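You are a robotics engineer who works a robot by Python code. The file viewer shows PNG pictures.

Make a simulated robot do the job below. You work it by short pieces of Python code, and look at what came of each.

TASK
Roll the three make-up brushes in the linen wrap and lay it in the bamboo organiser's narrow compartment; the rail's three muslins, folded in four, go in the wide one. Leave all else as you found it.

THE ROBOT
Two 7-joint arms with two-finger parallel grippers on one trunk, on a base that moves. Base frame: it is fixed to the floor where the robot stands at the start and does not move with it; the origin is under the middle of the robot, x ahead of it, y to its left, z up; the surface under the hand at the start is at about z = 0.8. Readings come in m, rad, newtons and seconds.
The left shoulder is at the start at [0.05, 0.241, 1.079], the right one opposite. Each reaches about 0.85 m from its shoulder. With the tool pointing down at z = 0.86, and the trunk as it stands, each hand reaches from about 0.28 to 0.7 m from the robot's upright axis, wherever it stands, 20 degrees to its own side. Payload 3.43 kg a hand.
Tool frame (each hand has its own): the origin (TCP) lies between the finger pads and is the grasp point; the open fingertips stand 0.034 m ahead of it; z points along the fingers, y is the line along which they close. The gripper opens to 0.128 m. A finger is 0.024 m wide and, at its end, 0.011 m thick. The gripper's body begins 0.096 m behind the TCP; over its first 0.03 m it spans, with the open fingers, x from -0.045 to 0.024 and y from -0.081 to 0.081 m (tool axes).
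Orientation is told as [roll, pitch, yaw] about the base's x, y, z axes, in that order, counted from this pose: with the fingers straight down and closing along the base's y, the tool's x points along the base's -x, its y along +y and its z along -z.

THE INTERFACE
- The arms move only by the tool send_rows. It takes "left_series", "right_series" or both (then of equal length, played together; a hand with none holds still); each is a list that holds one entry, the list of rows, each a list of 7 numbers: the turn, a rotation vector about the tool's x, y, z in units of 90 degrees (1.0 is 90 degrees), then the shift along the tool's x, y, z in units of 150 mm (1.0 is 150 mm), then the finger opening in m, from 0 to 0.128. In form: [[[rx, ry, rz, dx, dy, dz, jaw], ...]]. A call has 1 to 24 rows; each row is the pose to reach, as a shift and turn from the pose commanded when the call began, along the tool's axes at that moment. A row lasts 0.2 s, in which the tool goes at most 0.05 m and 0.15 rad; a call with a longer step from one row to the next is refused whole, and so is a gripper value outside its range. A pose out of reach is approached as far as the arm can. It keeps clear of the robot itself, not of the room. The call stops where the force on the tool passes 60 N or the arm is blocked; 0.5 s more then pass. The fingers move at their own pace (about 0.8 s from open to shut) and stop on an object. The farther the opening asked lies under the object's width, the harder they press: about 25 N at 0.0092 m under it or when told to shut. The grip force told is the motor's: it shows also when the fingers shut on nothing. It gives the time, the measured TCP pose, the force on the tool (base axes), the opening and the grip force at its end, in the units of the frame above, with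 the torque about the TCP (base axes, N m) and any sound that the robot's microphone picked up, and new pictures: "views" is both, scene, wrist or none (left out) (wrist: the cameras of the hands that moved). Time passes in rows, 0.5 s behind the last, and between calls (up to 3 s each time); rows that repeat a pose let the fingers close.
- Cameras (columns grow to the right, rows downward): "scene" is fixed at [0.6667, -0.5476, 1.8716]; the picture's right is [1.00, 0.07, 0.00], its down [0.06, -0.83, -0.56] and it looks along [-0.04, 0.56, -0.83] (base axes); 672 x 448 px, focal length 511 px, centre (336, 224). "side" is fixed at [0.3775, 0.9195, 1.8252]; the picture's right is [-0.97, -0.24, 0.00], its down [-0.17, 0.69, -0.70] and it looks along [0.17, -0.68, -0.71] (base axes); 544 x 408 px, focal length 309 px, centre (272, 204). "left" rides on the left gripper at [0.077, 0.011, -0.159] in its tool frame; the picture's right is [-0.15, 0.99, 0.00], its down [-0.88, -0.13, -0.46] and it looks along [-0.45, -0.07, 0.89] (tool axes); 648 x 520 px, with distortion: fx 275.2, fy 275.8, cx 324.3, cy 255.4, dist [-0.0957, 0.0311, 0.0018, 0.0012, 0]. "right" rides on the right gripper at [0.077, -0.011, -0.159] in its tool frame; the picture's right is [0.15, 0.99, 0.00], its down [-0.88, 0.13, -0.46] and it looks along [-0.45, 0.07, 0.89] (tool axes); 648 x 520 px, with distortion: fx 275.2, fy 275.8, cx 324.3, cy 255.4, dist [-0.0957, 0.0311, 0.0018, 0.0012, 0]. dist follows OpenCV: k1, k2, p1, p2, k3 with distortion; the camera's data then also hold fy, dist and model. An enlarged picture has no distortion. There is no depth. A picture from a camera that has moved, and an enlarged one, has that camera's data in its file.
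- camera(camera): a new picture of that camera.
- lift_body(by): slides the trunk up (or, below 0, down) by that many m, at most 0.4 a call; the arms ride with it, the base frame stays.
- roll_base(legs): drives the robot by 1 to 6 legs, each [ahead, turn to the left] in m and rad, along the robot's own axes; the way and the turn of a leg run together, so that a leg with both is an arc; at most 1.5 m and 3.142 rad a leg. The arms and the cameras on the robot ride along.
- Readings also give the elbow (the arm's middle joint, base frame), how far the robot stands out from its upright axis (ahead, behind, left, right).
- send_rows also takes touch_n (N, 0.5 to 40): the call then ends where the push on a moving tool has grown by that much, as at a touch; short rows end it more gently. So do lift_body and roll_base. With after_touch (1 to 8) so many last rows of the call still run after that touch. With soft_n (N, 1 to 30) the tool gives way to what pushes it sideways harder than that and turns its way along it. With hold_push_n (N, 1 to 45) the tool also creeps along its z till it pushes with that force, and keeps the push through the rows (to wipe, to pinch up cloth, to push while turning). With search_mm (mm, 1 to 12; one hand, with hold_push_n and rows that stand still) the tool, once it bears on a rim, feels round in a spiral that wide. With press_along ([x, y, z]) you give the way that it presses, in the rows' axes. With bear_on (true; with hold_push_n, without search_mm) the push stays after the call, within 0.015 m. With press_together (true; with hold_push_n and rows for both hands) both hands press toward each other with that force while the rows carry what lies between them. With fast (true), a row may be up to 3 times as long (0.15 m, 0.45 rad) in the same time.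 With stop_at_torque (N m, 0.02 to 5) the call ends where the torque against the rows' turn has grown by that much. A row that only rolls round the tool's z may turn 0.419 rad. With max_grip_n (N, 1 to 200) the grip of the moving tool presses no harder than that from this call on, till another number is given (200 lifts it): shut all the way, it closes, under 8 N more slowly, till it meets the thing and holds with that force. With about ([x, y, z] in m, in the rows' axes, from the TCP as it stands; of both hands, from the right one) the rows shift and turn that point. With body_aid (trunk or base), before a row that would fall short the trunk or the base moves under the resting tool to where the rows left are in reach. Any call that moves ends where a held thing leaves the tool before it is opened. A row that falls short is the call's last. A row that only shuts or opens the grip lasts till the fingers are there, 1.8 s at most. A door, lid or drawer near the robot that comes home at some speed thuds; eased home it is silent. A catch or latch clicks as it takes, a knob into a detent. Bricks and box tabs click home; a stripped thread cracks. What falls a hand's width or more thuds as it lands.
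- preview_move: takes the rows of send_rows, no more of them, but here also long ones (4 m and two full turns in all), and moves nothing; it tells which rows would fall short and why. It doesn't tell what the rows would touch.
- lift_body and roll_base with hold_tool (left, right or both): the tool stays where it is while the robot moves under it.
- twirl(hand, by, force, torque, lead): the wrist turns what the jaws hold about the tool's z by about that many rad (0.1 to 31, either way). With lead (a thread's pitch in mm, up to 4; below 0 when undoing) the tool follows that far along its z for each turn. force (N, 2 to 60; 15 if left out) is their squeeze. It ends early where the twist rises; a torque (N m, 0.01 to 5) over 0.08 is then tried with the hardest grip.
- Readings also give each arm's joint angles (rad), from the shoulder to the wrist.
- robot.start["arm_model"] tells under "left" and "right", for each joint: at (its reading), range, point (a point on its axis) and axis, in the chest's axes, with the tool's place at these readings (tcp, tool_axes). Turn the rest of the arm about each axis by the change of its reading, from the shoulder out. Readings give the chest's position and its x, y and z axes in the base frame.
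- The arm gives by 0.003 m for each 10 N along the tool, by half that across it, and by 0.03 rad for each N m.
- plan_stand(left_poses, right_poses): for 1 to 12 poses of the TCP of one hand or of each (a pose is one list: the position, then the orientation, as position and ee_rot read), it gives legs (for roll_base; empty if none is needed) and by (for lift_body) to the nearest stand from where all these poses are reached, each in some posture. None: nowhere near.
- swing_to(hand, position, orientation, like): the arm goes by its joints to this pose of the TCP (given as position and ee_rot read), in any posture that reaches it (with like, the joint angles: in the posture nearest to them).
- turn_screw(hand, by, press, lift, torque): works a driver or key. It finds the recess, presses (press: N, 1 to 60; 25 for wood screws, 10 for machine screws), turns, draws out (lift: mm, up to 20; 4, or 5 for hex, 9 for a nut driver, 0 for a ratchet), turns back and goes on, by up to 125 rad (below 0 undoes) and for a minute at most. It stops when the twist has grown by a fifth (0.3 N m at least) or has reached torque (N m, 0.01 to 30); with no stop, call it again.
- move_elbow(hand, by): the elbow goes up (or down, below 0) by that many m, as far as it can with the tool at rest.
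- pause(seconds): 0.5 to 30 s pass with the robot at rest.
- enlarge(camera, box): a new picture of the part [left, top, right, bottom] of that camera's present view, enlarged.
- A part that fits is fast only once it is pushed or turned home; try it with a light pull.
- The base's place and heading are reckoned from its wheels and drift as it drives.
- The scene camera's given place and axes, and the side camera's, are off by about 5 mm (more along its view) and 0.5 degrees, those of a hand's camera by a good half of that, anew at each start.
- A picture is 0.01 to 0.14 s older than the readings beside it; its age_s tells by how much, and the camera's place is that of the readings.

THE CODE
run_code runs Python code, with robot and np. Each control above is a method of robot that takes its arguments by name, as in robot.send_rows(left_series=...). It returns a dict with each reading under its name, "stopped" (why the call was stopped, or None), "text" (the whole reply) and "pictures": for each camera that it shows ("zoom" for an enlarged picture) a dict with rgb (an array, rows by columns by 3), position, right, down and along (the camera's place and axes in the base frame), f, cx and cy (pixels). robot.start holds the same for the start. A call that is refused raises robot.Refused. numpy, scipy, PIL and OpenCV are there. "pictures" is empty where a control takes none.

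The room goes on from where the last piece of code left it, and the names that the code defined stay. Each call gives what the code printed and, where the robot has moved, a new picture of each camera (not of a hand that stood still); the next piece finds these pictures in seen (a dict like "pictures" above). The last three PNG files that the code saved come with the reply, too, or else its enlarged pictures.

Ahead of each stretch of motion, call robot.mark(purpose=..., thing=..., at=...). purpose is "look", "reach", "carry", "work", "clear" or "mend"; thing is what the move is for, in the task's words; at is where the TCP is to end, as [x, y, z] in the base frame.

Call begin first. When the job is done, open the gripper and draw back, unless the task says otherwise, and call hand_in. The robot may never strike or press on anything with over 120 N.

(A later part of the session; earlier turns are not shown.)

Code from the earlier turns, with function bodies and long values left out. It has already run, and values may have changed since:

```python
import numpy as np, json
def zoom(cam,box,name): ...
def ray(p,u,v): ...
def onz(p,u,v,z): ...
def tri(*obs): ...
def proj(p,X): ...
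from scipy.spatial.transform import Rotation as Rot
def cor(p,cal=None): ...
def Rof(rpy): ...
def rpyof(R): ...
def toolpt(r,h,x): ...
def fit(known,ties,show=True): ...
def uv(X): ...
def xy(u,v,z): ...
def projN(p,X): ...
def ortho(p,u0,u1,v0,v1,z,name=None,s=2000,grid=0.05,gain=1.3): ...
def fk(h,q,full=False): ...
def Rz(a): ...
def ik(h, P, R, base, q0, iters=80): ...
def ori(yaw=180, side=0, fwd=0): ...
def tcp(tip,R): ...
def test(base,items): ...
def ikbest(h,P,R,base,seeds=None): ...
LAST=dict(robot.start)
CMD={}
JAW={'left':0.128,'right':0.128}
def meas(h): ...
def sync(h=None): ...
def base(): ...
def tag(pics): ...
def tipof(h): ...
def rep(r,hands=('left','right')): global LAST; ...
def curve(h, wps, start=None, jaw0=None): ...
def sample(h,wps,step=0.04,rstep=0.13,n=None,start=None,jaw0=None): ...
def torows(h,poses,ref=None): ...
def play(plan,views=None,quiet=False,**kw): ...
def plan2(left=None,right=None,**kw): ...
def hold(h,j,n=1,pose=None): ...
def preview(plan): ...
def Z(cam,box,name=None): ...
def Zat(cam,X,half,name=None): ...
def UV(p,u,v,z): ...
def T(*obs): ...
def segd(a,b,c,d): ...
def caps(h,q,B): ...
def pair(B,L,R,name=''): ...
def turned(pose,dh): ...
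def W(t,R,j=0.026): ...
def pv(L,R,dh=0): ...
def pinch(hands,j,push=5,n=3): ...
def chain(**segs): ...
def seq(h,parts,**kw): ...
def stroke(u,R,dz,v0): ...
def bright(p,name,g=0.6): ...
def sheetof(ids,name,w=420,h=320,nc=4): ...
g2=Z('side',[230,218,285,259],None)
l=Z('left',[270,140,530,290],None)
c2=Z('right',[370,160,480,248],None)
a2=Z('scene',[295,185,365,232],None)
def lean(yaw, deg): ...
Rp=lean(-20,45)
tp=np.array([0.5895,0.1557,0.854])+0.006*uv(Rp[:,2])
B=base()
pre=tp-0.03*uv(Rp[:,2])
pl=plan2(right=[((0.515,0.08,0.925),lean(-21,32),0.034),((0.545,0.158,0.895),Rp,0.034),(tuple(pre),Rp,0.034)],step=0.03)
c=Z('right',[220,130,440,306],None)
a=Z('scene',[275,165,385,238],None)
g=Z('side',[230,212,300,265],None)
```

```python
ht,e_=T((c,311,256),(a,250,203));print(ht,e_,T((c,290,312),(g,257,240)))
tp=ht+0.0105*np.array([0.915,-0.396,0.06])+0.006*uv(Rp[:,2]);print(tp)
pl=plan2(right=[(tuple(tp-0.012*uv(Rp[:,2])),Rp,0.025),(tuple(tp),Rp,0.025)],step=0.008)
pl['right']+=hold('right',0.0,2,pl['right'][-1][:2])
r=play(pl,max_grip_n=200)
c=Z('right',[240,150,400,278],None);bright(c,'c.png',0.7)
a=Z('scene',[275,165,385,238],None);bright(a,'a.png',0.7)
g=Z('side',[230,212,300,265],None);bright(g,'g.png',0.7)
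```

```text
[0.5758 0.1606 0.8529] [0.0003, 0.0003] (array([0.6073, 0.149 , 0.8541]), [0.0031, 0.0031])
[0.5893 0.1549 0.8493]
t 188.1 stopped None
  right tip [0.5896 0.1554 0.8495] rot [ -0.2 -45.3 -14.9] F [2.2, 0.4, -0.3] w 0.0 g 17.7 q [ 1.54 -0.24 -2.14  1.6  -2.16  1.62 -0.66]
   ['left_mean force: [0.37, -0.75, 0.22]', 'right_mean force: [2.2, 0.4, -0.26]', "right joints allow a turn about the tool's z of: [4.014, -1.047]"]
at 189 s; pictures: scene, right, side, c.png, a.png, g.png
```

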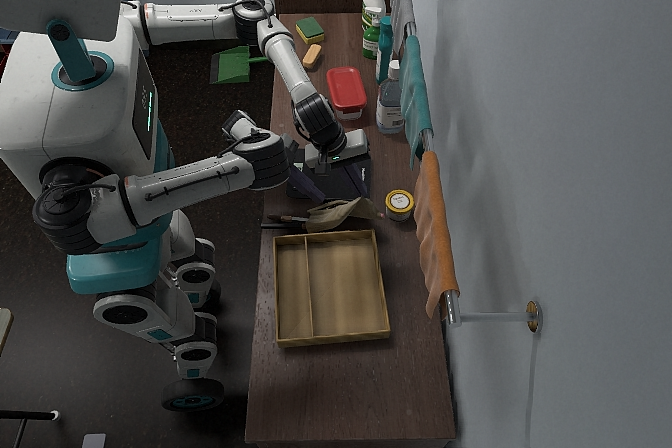

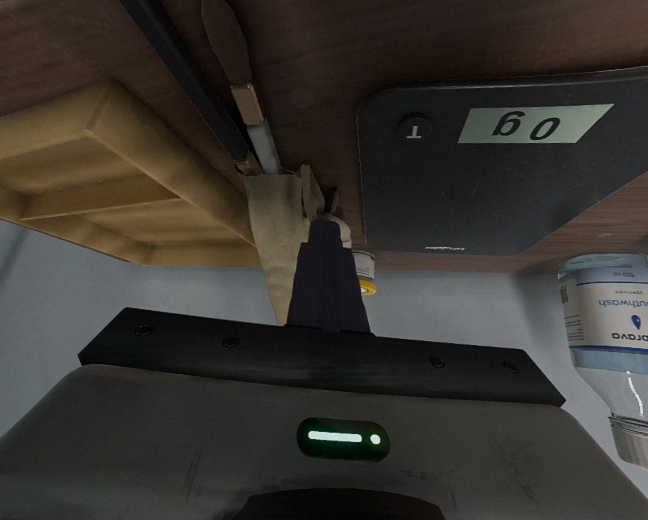

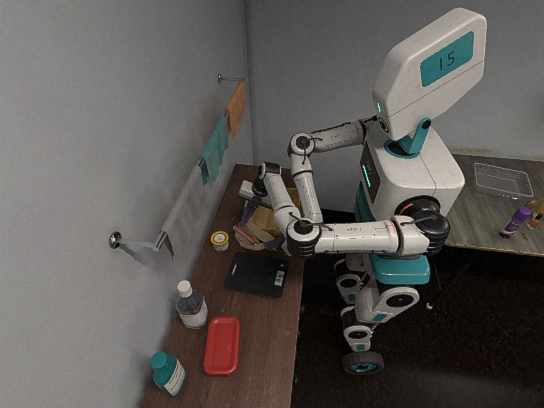

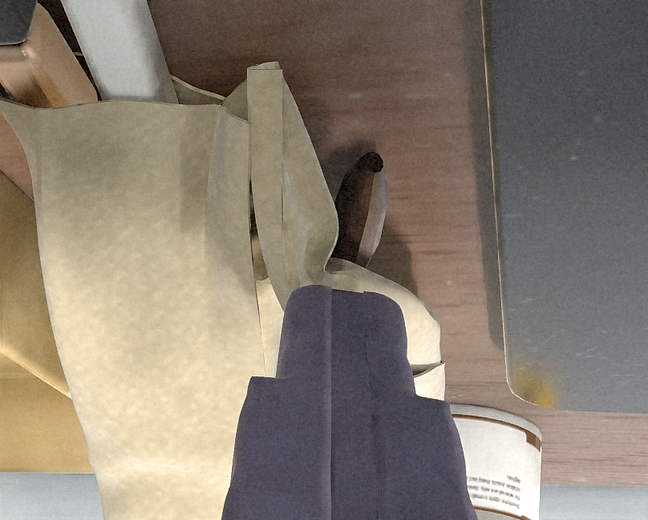

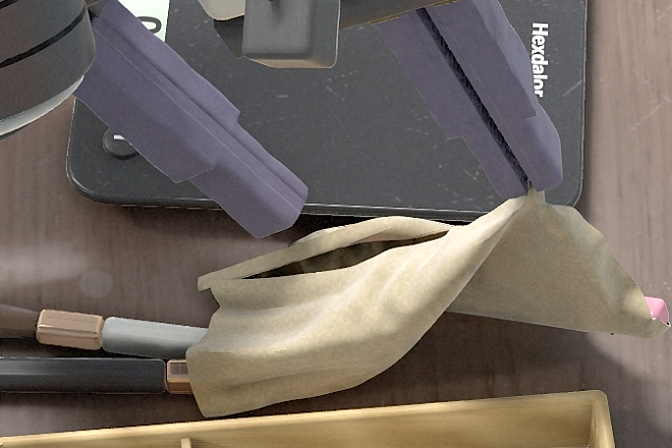

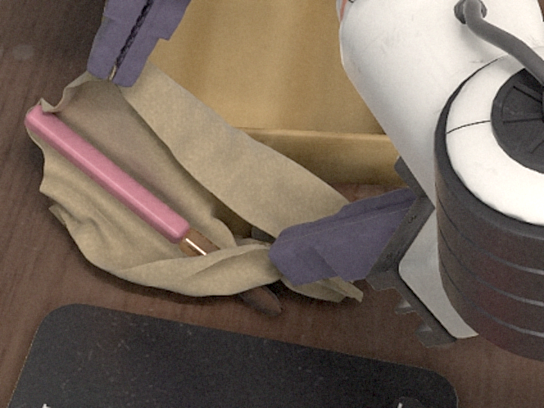

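```python
g2=Z('side',[228,222,288,267],None);bright(g2,'g.png',0.7)
l=Z('left',[260,140,530,300],None);bright(l,'l.png',0.7)
c2=Z('right',[285,165,375,237],None);bright(c2,'c.png',0.6)
print('head tip',T((c,372,160),(g,277,312)),'exit',T((c,358,262),(g,247,292)),'handle end',T((a,657,305),(g,36,115)))
```

```text
head tip (array([0.597 , 0.1574, 0.8027]), [0.0015, 0.0015]) exit (array([0.6129, 0.1541, 0.8167]), [0.0039, 0.0039]) handle end (array([0.7356, 0.0974, 0.8658]), [0.0005, 0.0005])
at 189 s; pictures: g.png, l.png, c.png
```

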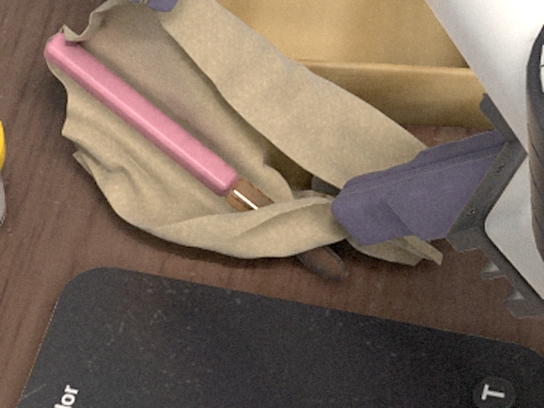

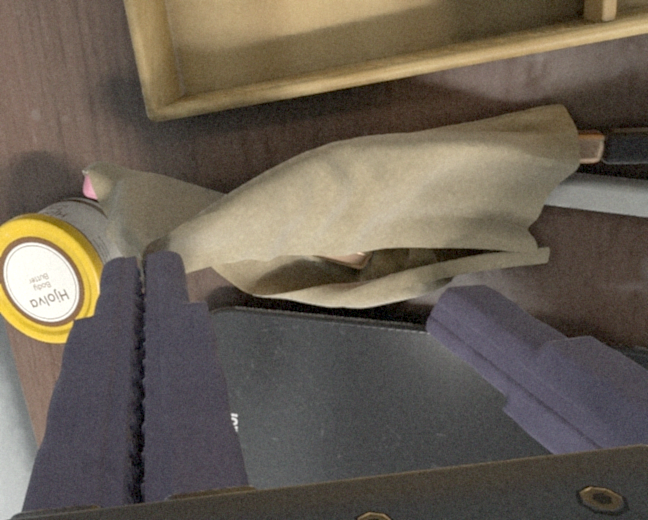

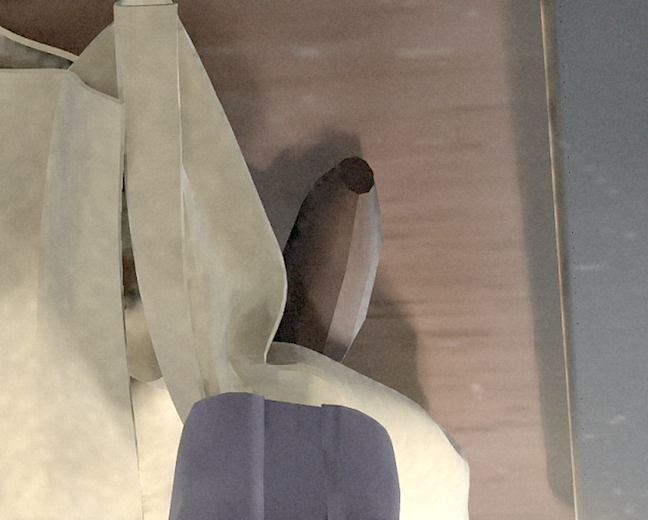

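```python
print('inner corner',T((c2,172,3),(g2,440,258)),[UV(c2,285,275,z).round(3) for z in (0.81,0.82,0.83,0.84)])
Rq=lean(-8,28)
pair(base(),((0.685,0.112,0.935),ori(90,0,22)),((0.618,0.150,0.8075),Rq))
pl={'right':seq('right',[([((0.580,0.166,0.843),lean(-14,38),0.0),((0.576,0.168,0.822),Rq,0.0),((0.579,0.167,0.811),Rq,0.0)],6)])}
pl['right']+=[W((0.580,0.165,0.810),Rq,0.012),W((0.581,0.160,0.809),Rq,0.021),W((0.582,0.157,0.8085),Rq,0.021)]
r=play(pl)
c=Z('right',[245,150,405,278],None);bright(c,'c.png',0.6)
g=Z('side',[228,222,298,275],None);bright(g,'g.png',0.7)
l=Z('left',[260,140,530,300],None);bright(l,'l.png',0.7)
```

```text
inner corner (array([0.5536, 0.1501, 0.8128]), [0.0002, 0.0002]) [array([0.61 , 0.147, 0.81 ]), array([0.593, 0.153, 0.82 ]), array([0.576, 0.158, 0.83 ]), array([0.558, 0.163, 0.84 ])]
 ['l e0.000 m0.48 q2 0.08 q4 1.42 q7 -0.29', 'r e0.000 m0.46 q2 0.06 q4 1.60 q7 -1.12'] clear 0.001
t 191.0 stopped None
  right tip [0.5814 0.1569 0.8084] rot [ -0.1 -27.9  -2.8] F [3.4, 0.4, -0.9] w 0.021 g 0.0 q [ 1.53 -0.03 -2.1   1.67 -2.13  1.3  -0.95]
   ["right joints allow a turn about the tool's z of: [4.538, -2.094]"]
at 191 s; pictures: scene, right, side, c.png, g.png, l.png
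```

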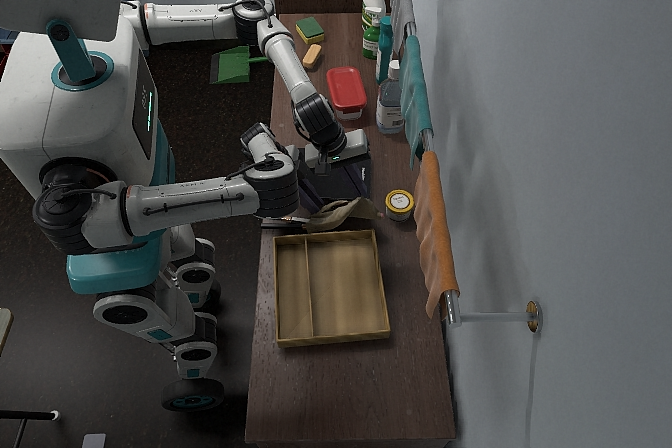

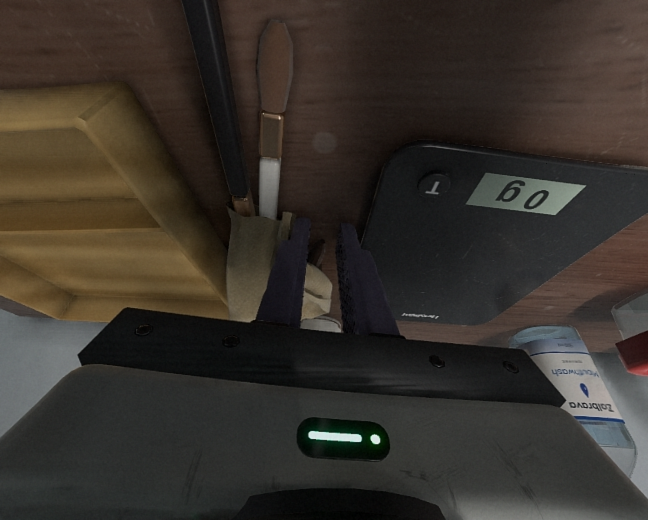

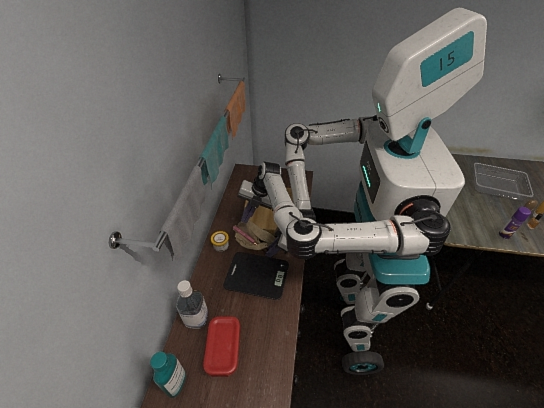

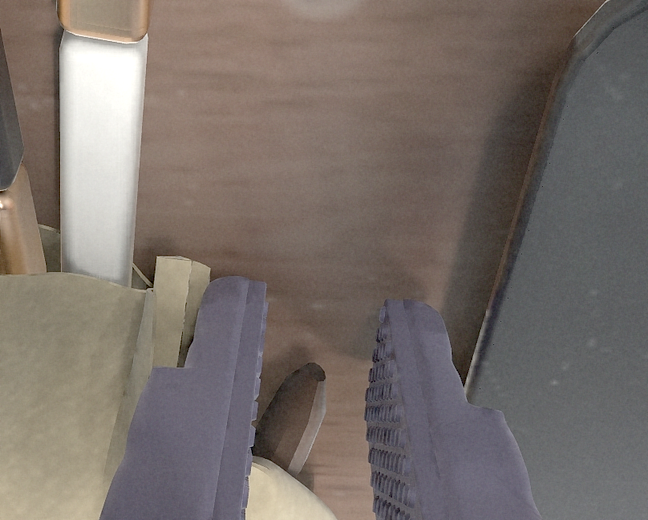

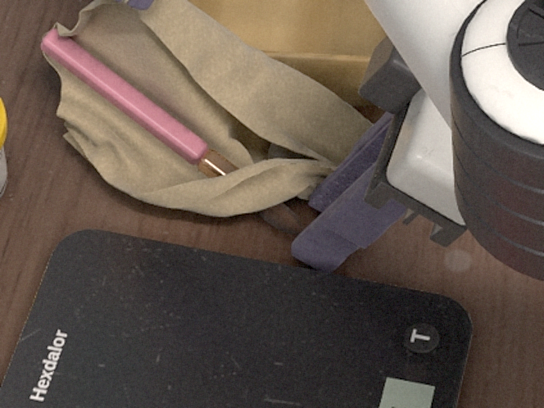

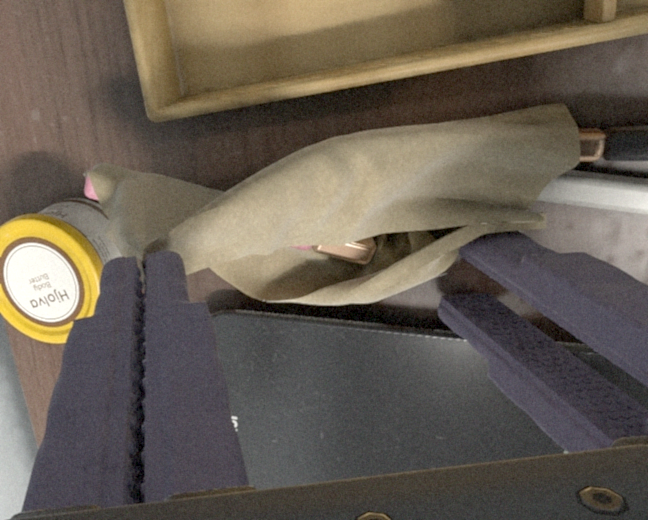

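```python
print(UV(c,316,368,0.803).round(4),UV(c,283,445,0.809).round(4))
Rq2=lean(-16,31)
pl=plan2(right=[((0.598,0.1535,0.8082),lean(-13,30),0.022),((0.6155,0.1485,0.8082),Rq2,0.022)],step=0.009)
preview(pl)
r=play(pl)
c=Z('right',[245,170,405,298],None);bright(c,'c.png',0.6)
g=Z('side',[228,222,298,275],None);bright(g,'g.png',0.7)
```

```text
[0.5946 0.1562 0.803 ] [0.6141 0.1492 0.809 ]
every row is in reach
t 192.5 stopped None
  right tip [0.615  0.1487 0.8083] rot [  0.  -31.1 -10.7] F [2.8, -0.1, -1.0] w 0.021 g 0.1 q [ 1.51 -0.06 -2.1   1.55 -2.12  1.34 -0.91]
   ["right joints allow a turn about the tool's z of: [4.363, -2.094]"]
at 193 s; pictures: scene, right, side, c.png, g.png
```

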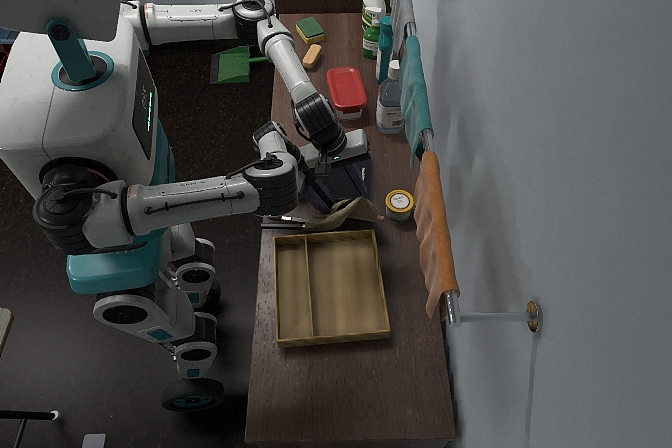

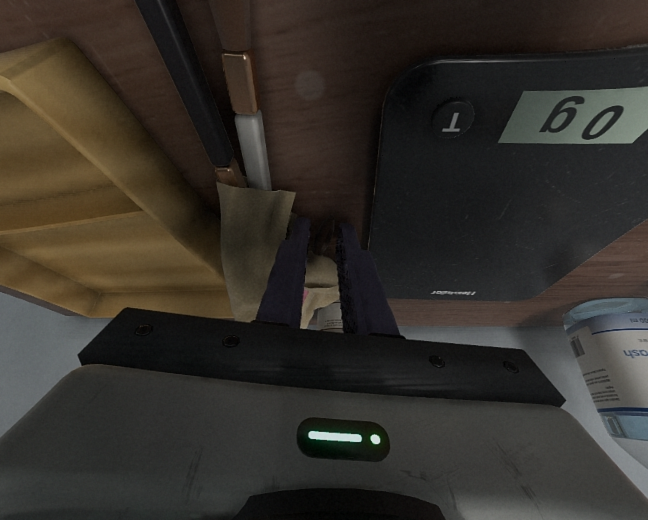

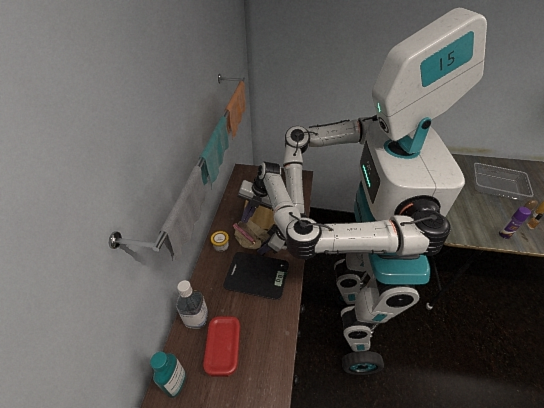

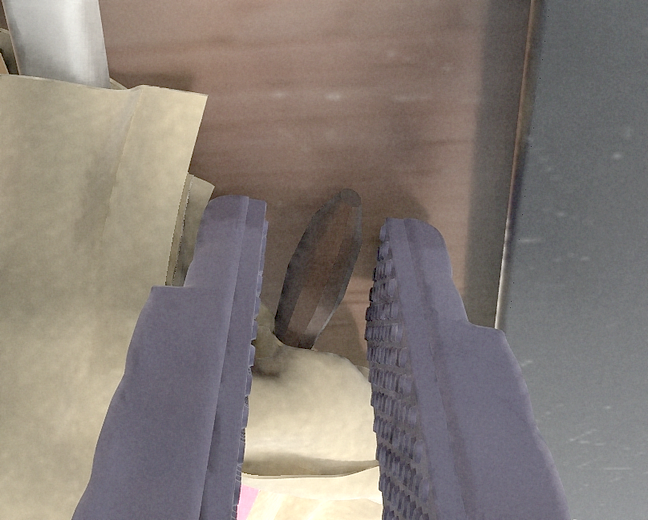

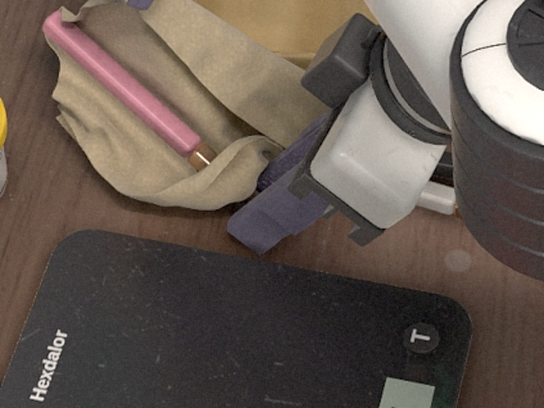

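```python
robot.mark(purpose='mend',thing='draw the pink make-up brush out of the wrap',at=list(map(float,tcp(xy(0.525,0.165,0.83),Rq2))))
r=play({'right':hold('right',0.0,2)})
if r['right_gripper_width']>0.004:
    pl=plan2(right=[((0.595,0.154,0.817),Rq2,0.0),((0.56,0.161,0.828),Rq2,0.0),((0.525,0.165,0.832),Rq2,0.0)],
             left=[((0.69,0.11,0.95),ori(90,0,23),0.0),((0.695,0.108,0.975),ori(90,0,25),0.0)],step=0.014)
    r=play(pl)
c=Z('right',[200,150,450,350],None);bright(c,'c.png',0.6)
g=Z('side',[222,200,312,268],None);bright(g,'g.png',0.7)
a=Z('scene',[265,150,405,243],None);bright(a,'a.png',0.7)
```

```text
t 193.6 stopped None
  right tip [0.6149 0.1486 0.8083] rot [  0.  -31.1 -10.7] F [2.7, -0.3, -0.7] w 0.01 g 24.9 q [ 1.51 -0.06 -2.1   1.55 -2.12  1.34 -0.91]
   ['left_mean force: [0.12, -0.05, -0.8]', 'right_mean force: [2.68, -0.16, -0.86]', "right joints allow a turn about the tool's z of: [4.363, -2.094]"]
t 196.2 stopped None
  left tip [0.6902 0.1102 0.9699] rot [-23.5  -1.   95.3] F [-10.0, 3.1, -8.7] w 0.002 g 25.4 q [ 1.57  0.08 -1.58  1.41 -1.96  1.44 -0.34]
  right tip [0.5306 0.1631 0.8354] rot [ -0.2 -32.2 -11. ] F [13.0, -3.1, 7.7] w 0.0098 g 25.4 q [ 1.54 -0.16 -2.05  1.74 -2.08  1.53 -0.69]
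   ["left joints allow a turn about the tool's z of: [2.618, -3.84]", "right joints allow a turn about the tool's z of: [4.189, -2.094]"]
  resync left [-0.0041  0.0012 -0.0047]
  resync right [ 0.0051 -0.0011  0.0031]
at 198 s; pictures: scene, right, left, side, c.png, g.png, a.png
```

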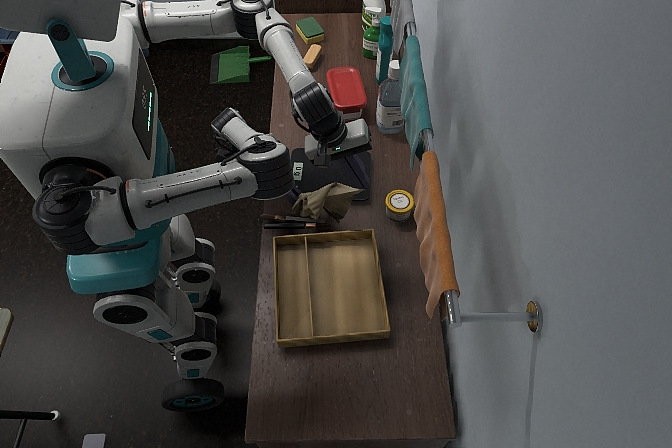

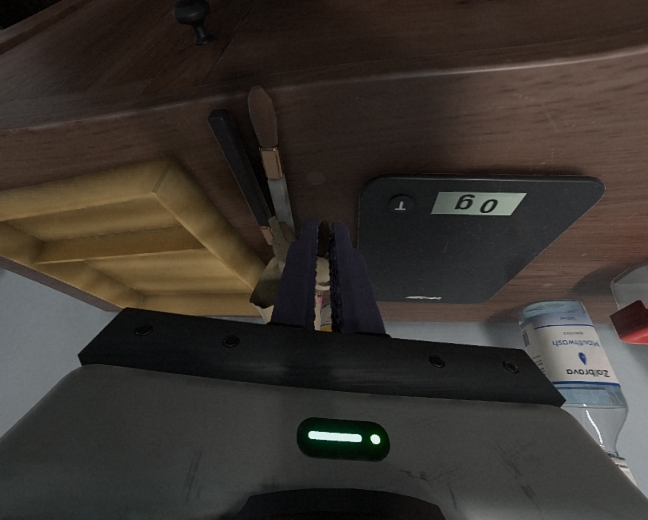

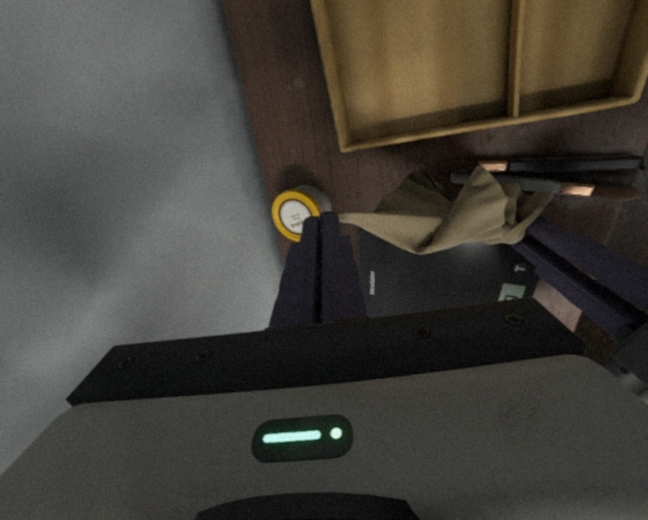

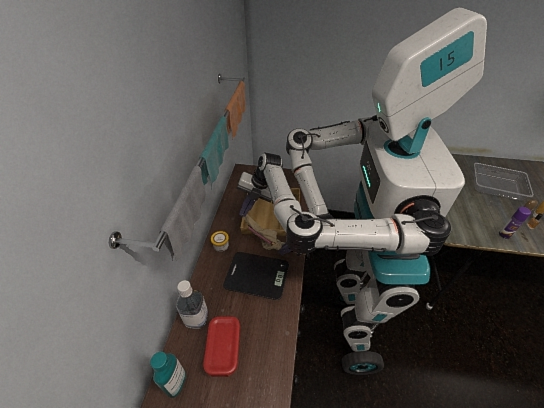

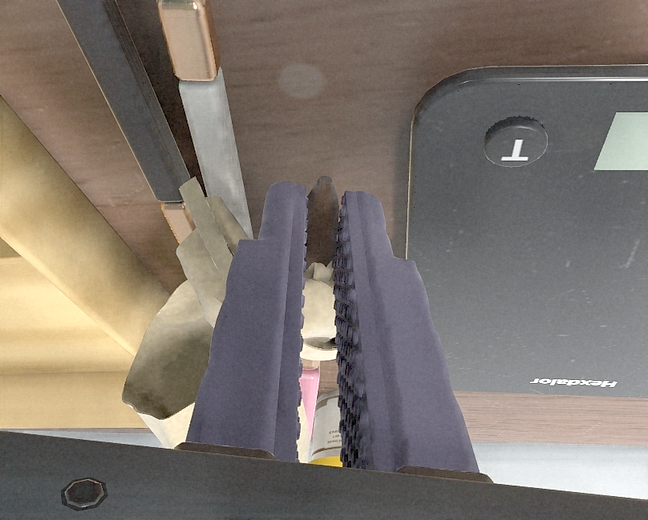

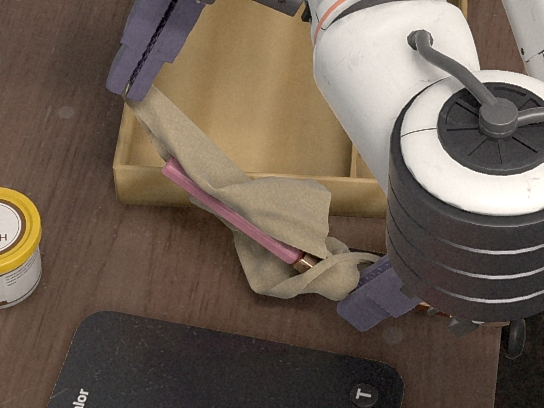

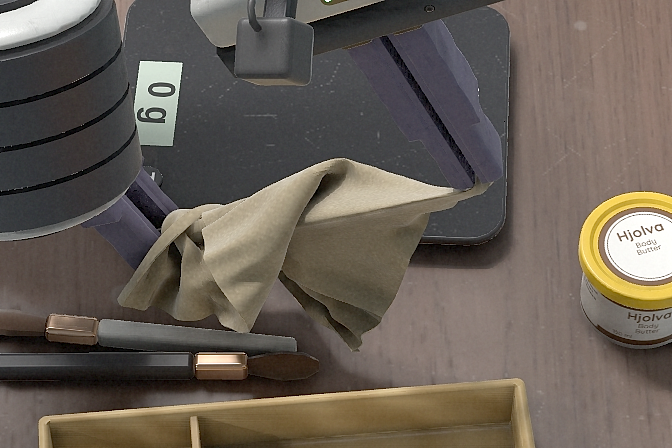

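```python
CMD['left']=W((0.695,0.108,0.975),ori(90,0,25))[:2];CMD['right']=W((0.525,0.165,0.832),Rq2)[:2]
robot.mark(purpose='mend',thing='pink make-up brush in the wrap',at=list(map(float,tcp(xy(0.533,0.163,0.837),Rq2))))
r=play(plan2(right=[((0.532,0.163,0.837),Rq2,0.0)],left=[((0.690,0.110,0.970),ori(90,0,25),0.0)],step=0.006))
g=Z('side',[255,228,297,260],None);bright(g,'g.png',0.7)
c=Z('right',[270,205,370,285],None);bright(c,'c.png',0.6)
l=Z('left',[400,160,570,296],None);bright(l,'l.png',0.7)
```

```text
t 200.0 stopped None
  left tip [0.6877 0.112  0.9663] rot [-23.9  -0.8  95.3] F [-6.2, 2.3, -4.1] w 0.0019 g 25.2 q [ 1.57  0.09 -1.58  1.44 -1.97  1.43 -0.32]
  right tip [0.535  0.1626 0.8396] rot [ -0.2 -31.8 -10.8] F [8.5, -2.1, 4.3] w 0.0097 g 24.9 q [ 1.55 -0.14 -2.05  1.75 -2.07  1.52 -0.71]
   ["left joints allow a turn about the tool's z of: [2.618, -3.84]", "right joints allow a turn about the tool's z of: [4.189, -2.269]"]
at 200 s; pictures: scene, right, side, g.png, c.png, l.png
```

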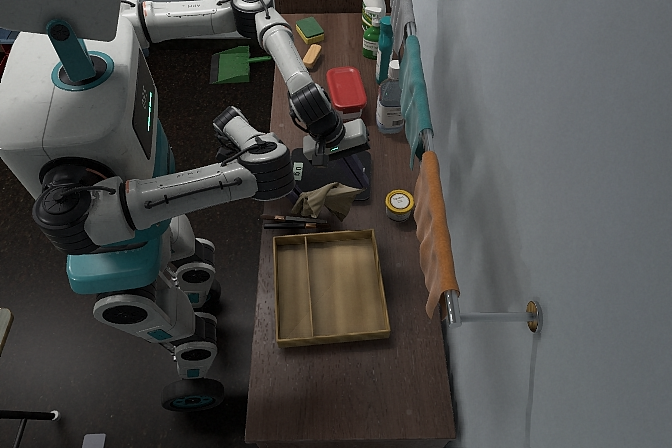

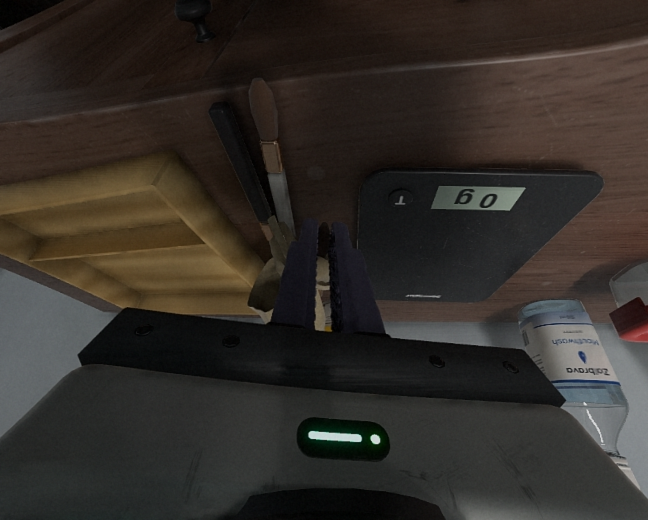

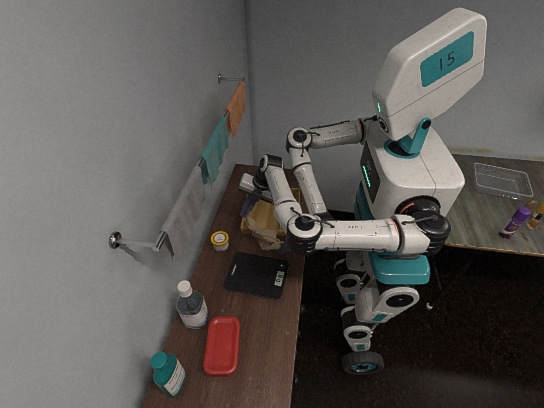

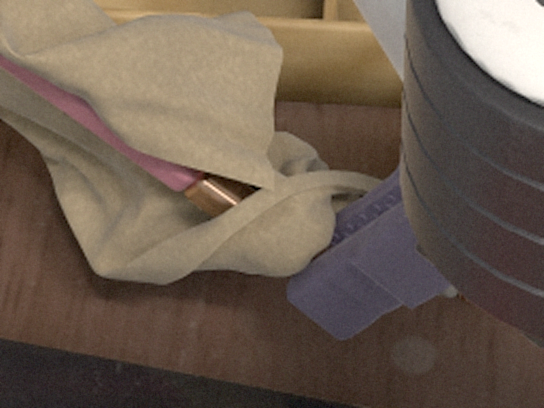

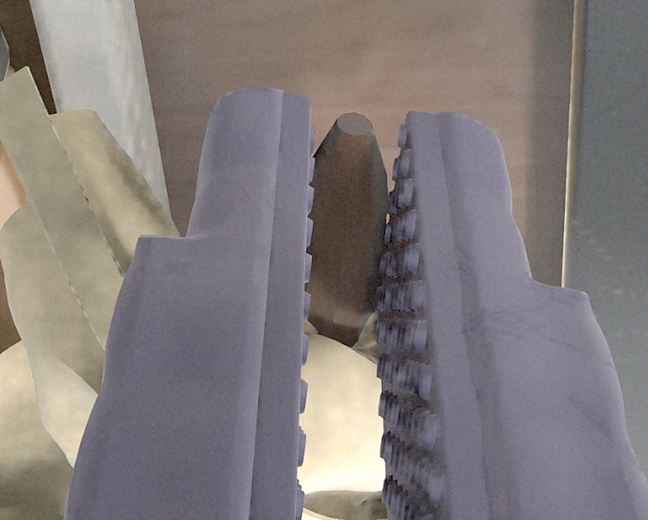

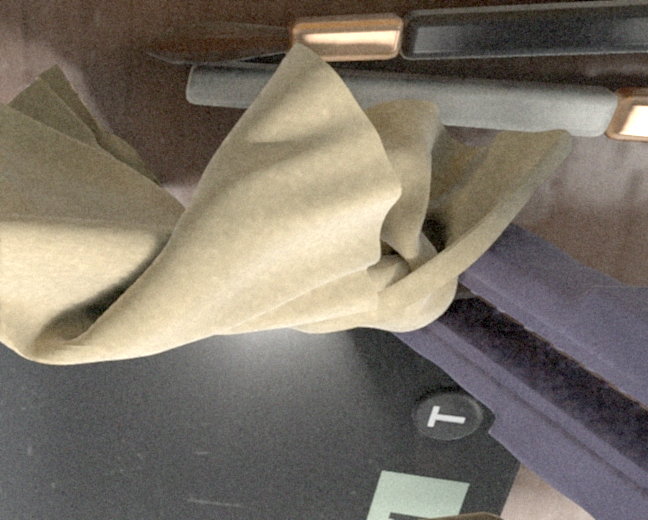

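```python
B=base()
for Lp,Rr_ in [(((0.685,0.075,0.935),ori(90,0,10)),((0.515,0.15,0.905),lean(55,15))),(((0.70,0.10,0.93),ori(90,0,12)),((0.52,0.15,0.905),lean(60,15))),(((0.70,0.12,0.93),ori(110,0,12)),((0.52,0.16,0.905),lean(65,18))),(((0.70,0.12,0.93),ori(130,8,12)),((0.52,0.16,0.905),lean(65,18)))]:
    pair(B,Lp,Rr_)
# neck in the right tool frame
P,R=meas('right');neck=T((c,345,338),(g,318,262));print(neck,R.T@(xy(*neck[0])-P))
```

```text
['l e0.000 m0.28 q2 -0.13 q4 1.01 q7 -0.56', 'r e0.000 m0.49 q2 0.36 q4 2.02 q7 -2.25'] clear 0.003
 ['l e0.000 m0.34 q2 -0.06 q4 1.05 q7 -0.57', 'r e0.078 m0.02 q2 -0.13 q4 2.01 q7 2.98'] clear -0.010
 ['l e0.000 m0.40 q2 0.00 q4 1.11 q7 -0.22', 'r e0.045 m0.02 q2 -0.08 q4 2.01 q7 2.98'] clear -0.008
 ['l e0.000 m0.52 q2 0.11 q4 1.20 q7 0.11', 'r e0.045 m0.02 q2 -0.08 q4 2.01 q7 2.98'] clear -0.002
(array([0.54  , 0.1652, 0.8541]), [0.003, 0.003]) [-0.0112  0.0039  0.0239]
at 200 s; pictures: none, as the robot has not moved
```

```python
def state(h,tp,Rr,B,q0=None):
    q0=np.array(LAST[h+'_joint angles']) if q0 is None else q0
    q,e,mg,el=ik(h,tcp(xy(*tp),Rr),Rr,B,np.array(q0),60);return q,e,mg,caps(h,q,B)
def clr(cl,cr):
    return min((segd(a[0],a[1],b[0],b[1])-a[2]-b[2],i,j) for i,a in enumerate(cl) for j,b in enumerate(cr))
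def musl(cs,vs=(-0.32,0.48)):
    m=9
    for a,b,r_ in cs:
        for t in np.linspace(0,1,8):
            p=uv(a+(b-a)*t);d=np.linalg.norm([max(0,0.735-p[0]),max(0,vs[0]-p[1],p[1]-vs[1]),max(0,1.16-p[2],p[2]-1.30)])-r_;m=min(m,d)
    return m
out=[]
for yr,lr in [(50,15),(55,22),(45,25)]:
  for tr in [(0.50,0.16,0.90),(0.515,0.17,0.90)]:
    qr,er,mr,cr=state('right',tr,lean(yr,lr),B)
    for yl,sl,fl in [(90,0,8),(130,8,10),(160,10,12),(180,10,15)]:
        for ang in (-25,-15):
            tl=(tr[0]+0.006+0.188*np.cos(np.radians(ang)),tr[1]+0.01+0.188*np.sin(np.radians(ang)),0.925)
            ql,el_,ml,cl=state('left',tl,ori(yl,sl,fl),B)
            out.append((round(clr(cl,cr)[0],3),clr(cl,cr)[1:],round(musl(cl),3),yr,lr,tr,yl,sl,fl,ang,round(er,3),round(el_,3),round(qr[3],2),round(qr[6],2),round(ql[1],2)))
for o in sorted(out,reverse=True)[:16]: print(o)
```

```text
(np.float64(0.067), (3, 3), np.float64(-0.001), 45, 25, (0.5, 0.16, 0.9), 160, 10, 12, -15, np.float64(0.0), np.float64(0.0), np.float64(2.19), np.float64(-1.81), np.float64(0.17))
(np.float64(0.067), (3, 3), np.float64(-0.005), 45, 25, (0.515, 0.17, 0.9), 160, 10, 12, -15, np.float64(0.0), np.float64(0.0), np.float64(2.13), np.float64(-1.85), np.float64(0.16))
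(np.float64(0.066), (6, 3), np.float64(0.004), 45, 25, (0.5, 0.16, 0.9), 180, 10, 15, -15, np.float64(0.0), np.float64(0.0), np.float64(2.19), np.float64(-1.81), np.float64(0.2))
(np.float64(0.066), (6, 3), np.float64(-0.002), 45, 25, (0.515, 0.17, 0.9), 180, 10, 15, -15, np.float64(0.0), np.float64(0.0), np.float64(2.13), np.float64(-1.85), np.float64(0.19))
(np.float64(0.06), (3, 3), np.float64(0.028), 45, 25, (0.5, 0.16, 0.9), 90, 0, 8, -15, np.float64(0.0), np.float64(0.0), np.float64(2.19), np.float64(-1.81), np.float64(-0.01))
(np.float64(0.06), (3, 3), np.float64(0.013), 45, 25, (0.515, 0.17, 0.9), 90, 0, 8, -15, np.float64(0.0), np.float64(0.0), np.float64(2.13), np.float64(-1.85), np.float64(-0.02))
(np.float64(0.056), (3, 3), np.float64(0.012), 45, 25, (0.5, 0.16, 0.9), 130, 8, 10, -15, np.float64(0.0), np.float64(0.0), np.float64(2.19), np.float64(-1.81), np.float64(0.13))
(np.float64(0.056), (3, 3), np.float64(0.001), 45, 25, (0.515, 0.17, 0.9), 130, 8, 10, -15, np.float64(0.0), np.float64(0.0), np.float64(2.13), np.float64(-1.85), np.float64(0.12))
(np.float64(0.055), (3, 3), np.float64(0.007), 45, 25, (0.5, 0.16, 0.9), 160, 10, 12, -25, np.float64(0.0), np.float64(0.0), np.float64(2.19), np.float64(-1.81), np.float64(0.1))
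(np.float64(0.055), (3, 3), np.float64(-0.003), 45, 25, (0.515, 0.17, 0.9), 160, 10, 12, -25, np.float64(0.0), np.float64(0.0), np.float64(2.13), np.float64(-1.85), np.float64(0.1))
(np.float64(0.049), (3, 3), np.float64(-0.001), 55, 22, (0.5, 0.16, 0.9), 160, 10, 12, -15, np.float64(0.0), np.float64(0.0), np.float64(2.14), np.float64(-2.09), np.float64(0.17))
(np.float64(0.049), (3, 3), np.float64(-0.005), 55, 22, (0.515, 0.17, 0.9), 160, 10, 12, -15, np.float64(0.0), np.float64(0.0), np.float64(2.08), np.float64(-2.13), np.float64(0.16))
(np.float64(0.048), (6, 3), np.float64(0.004), 55, 22, (0.5, 0.16, 0.9), 180, 10, 15, -15, np.float64(0.0), np.float64(0.0), np.float64(2.14), np.float64(-2.09), np.float64(0.2))
(np.float64(0.048), (6, 3), np.float64(-0.002), 55, 22, (0.515, 0.17, 0.9), 180, 10, 15, -15, np.float64(0.0), np.float64(0.0), np.float64(2.08), np.float64(-2.13), np.float64(0.19))
(np.float64(0.043), (6, 3), np.float64(0.013), 45, 25, (0.5, 0.16, 0.9), 180, 10, 15, -25, np.float64(0.0), np.float64(0.0), np.float64(2.19), np.float64(-1.81), np.float64(0.13))
(np.float64(0.043), (6, 3), np.float64(0.002), 45, 25, (0.515, 0.17, 0.9), 180, 10, 15, -25, np.float64(0.0), np.float64(0.0), np.float64(2.13), np.float64(-1.85), np.float64(0.13))
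at 200 s; pictures: none, as the robot has not moved
```

```python
NK=np.array([-0.013,0,0.028])
def neck_at(tp,Rr): return uv(tcp(xy(*tp),Rr)+Rr@NK)
P,R=meas('right');print('now',np.linalg.norm(uv(P+R@NK)-tipof('left')))
Rt=lean(55,24);tr=(0.505,0.16,0.90);nk=neck_at(tr,Rt);dirn=np.array([np.cos(np.radians(-18)),np.sin(np.radians(-18)),0.1]);dirn/=np.linalg.norm(dirn)
R98=ori(90,0,8);tl=nk+0.172*dirn;print(nk,tl)
pl=plan2(right=[((0.535,0.163,0.865),lean(0,29),0.0),((0.518,0.162,0.89),lean(30,26),0.0),(tr,Rt,0.0)],
         left=[((0.683,0.112,0.955),ori(90,0,18),0.0),(tuple(tl),R98,0.0)],step=0.02,rstep=0.13)
print(len(pl['left']),[round(float(np.linalg.norm(uv(pr[0]+pr[1]@NK)-uv(pq[0]+pq[1][:,2]*0.034))),3) for pr,pq in zip(pl['right'],pl['left'])])
robot.mark(purpose='mend',thing='free the pink make-up brush from the wrap',at=list(map(float,tcp(xy(*tr),Rt))))
r=play(pl)
r=play(plan2(left=[(tuple(nk+0.205*dirn),ori(90,0,13),0.0)],right=[(tuple(np.array(tr)-0.018*dirn),Rt,0.0)],step=0.004),touch_n=10)
g=Z('side',[222,200,312,268],None);bright(g,'g.png',0.7)
c=Z('right',[200,150,450,350],None);bright(c,'c.png',0.6)
l=Z('left',[300,100,640,372],None);bright(l,'l.png',0.7)
```

```text
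now 0.19124904257897546
[0.5104 0.1677 0.9108] [0.6732 0.1148 0.9279]
11 [0.191, 0.179, 0.172, 0.168, 0.167, 0.167, 0.168, 0.168, 0.17, 0.171, 0.172]
t 202.7 stopped None
  left tip [0.6729 0.1152 0.9276] rot [-8.  -0.4 95.3] F [0.4, -1.5, -0.8] w 0.0019 g 24.9 q [ 1.5   0.01 -1.55  1.14 -1.77  1.5  -0.56]
  right tip [0.5053 0.1597 0.9002] rot [  0.3 -23.9  59.8] F [3.8, -1.4, -1.6] w 0.0097 g 25.0 q [ 1.86  0.3  -2.1   2.16 -2.03  0.86 -1.92]
   ["left joints allow a turn about the tool's z of: [2.443, -3.665]", "right joints allow a turn about the tool's z of: [5.934, -1.92]"]
t 205.4 stopped None
  left tip [0.7017 0.1059 0.9307] rot [-12.4  -0.6  95.4] F [-6.8, 2.1, -0.8] w 0.0019 g 25.4 q [ 1.51 -0.04 -1.56  1.06 -1.82  1.44 -0.58]
  right tip [0.4911 0.1647 0.8987] rot [ -0.4 -24.2  59.9] F [8.7, -4.2, -0.5] w 0.0098 g 25.0 q [ 1.84  0.27 -2.09  2.18 -2.07  0.9  -1.84]
   ["left joints allow a turn about the tool's z of: [2.443, -3.665]", "right joints allow a turn about the tool's z of: [5.934, -1.92]"]
at 207 s; pictures: scene, right, left, side, g.png, c.png, l.png
```

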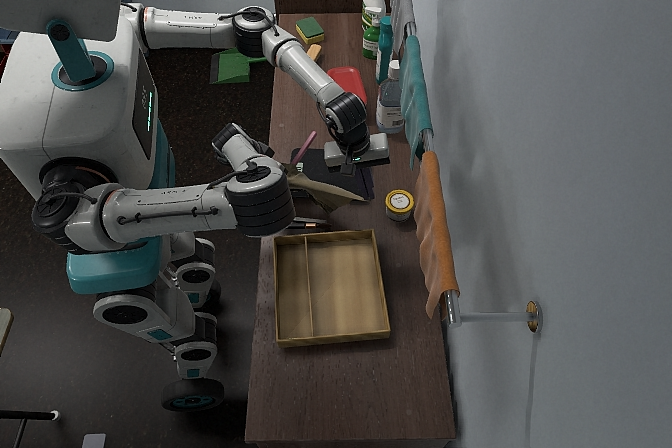

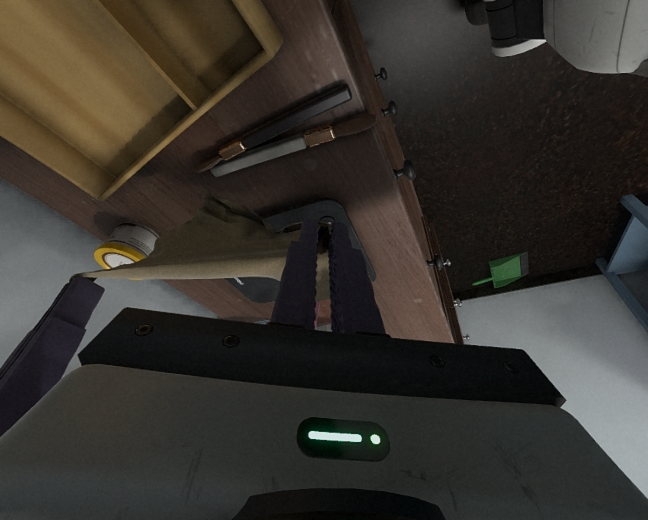

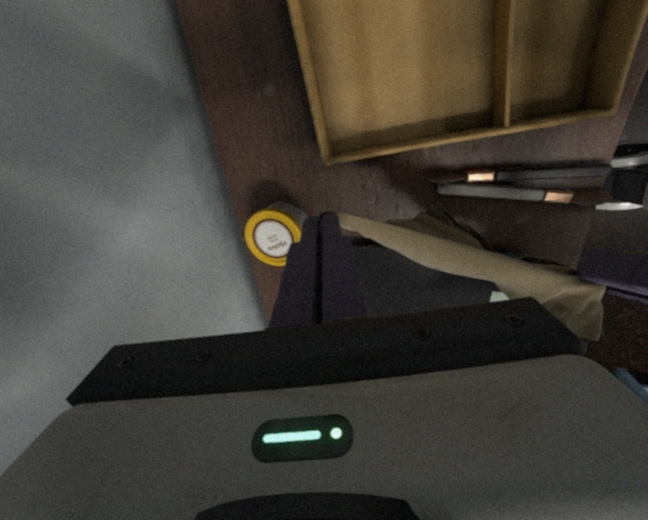

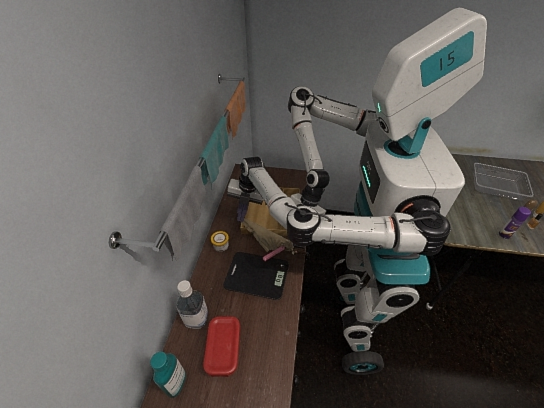

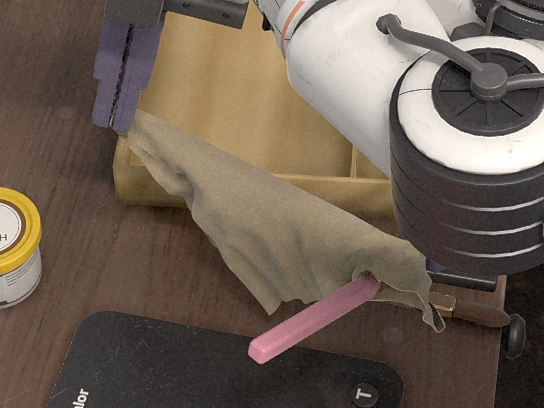

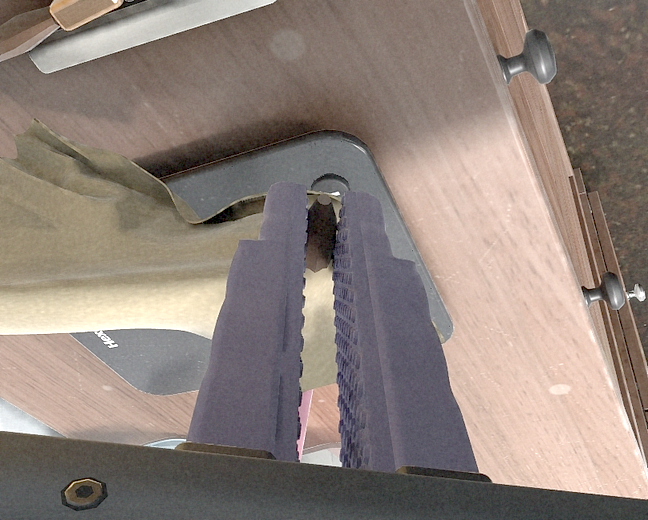

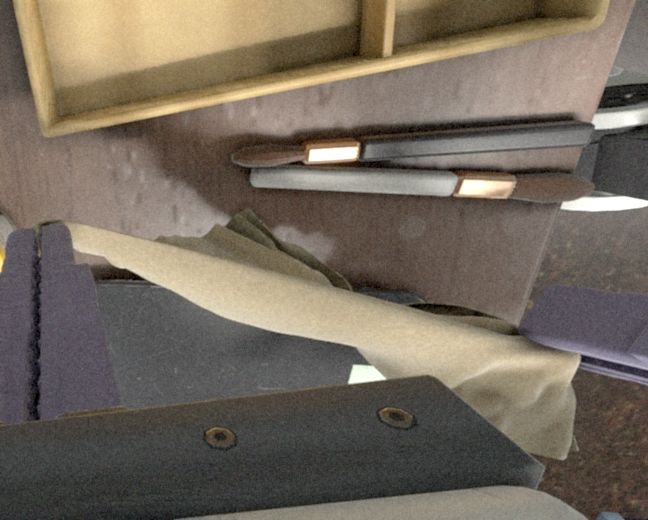

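```python
r=play(plan2(left=[(tuple(nk+0.215*dirn),ori(90,0,16),0.0)],right=[(tuple(np.array(tr)-0.042*dirn),Rt,0.0)],step=0.002),touch_n=6)
P,R=meas('right');print('dist',np.linalg.norm(uv(P+R@NK)-tipof('left')))
g=Z('side',[232,210,312,270],None);bright(g,'g.png',0.7)
c=Z('right',[200,150,450,350],None);bright(c,'c.png',0.6)
```

```text
t 210.2 stopped stopped in row 7 (right hand): the force on the tool changed by as much as was asked; the commanded pose now lies on the row's line, as far along as the tool got
  left tip [0.7018 0.107  0.93  ] rot [-12.9  -0.7  94.9] F [-7.3, 2.1, 0.3] w 0.0019 g 25.1 q [ 1.51 -0.04 -1.57  1.08 -1.82  1.43 -0.58]
  right tip [0.4895 0.1657 0.8987] rot [ -1.1 -24.2  59.5] F [9.8, -3.7, 0.3] w 0.0098 g 24.8 q [ 1.84  0.26 -2.08  2.19 -2.08  0.93 -1.81]
   ["left joints allow a turn about the tool's z of: [2.443, -3.665]", "right joints allow a turn about the tool's z of: [5.934, -1.92]", "stopped in row 7 (right hand): the force on the tool changed by as much as was asked; the commanded pose now lies on the row's line, as far along as the tool got"]
  resync left [-0.0107  0.0041 -0.0017]
  resync right [ 0.0241 -0.0047  0.0028]
dist 0.21829729310534818
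at 211 s; pictures: scene, side, g.png, c.png
```

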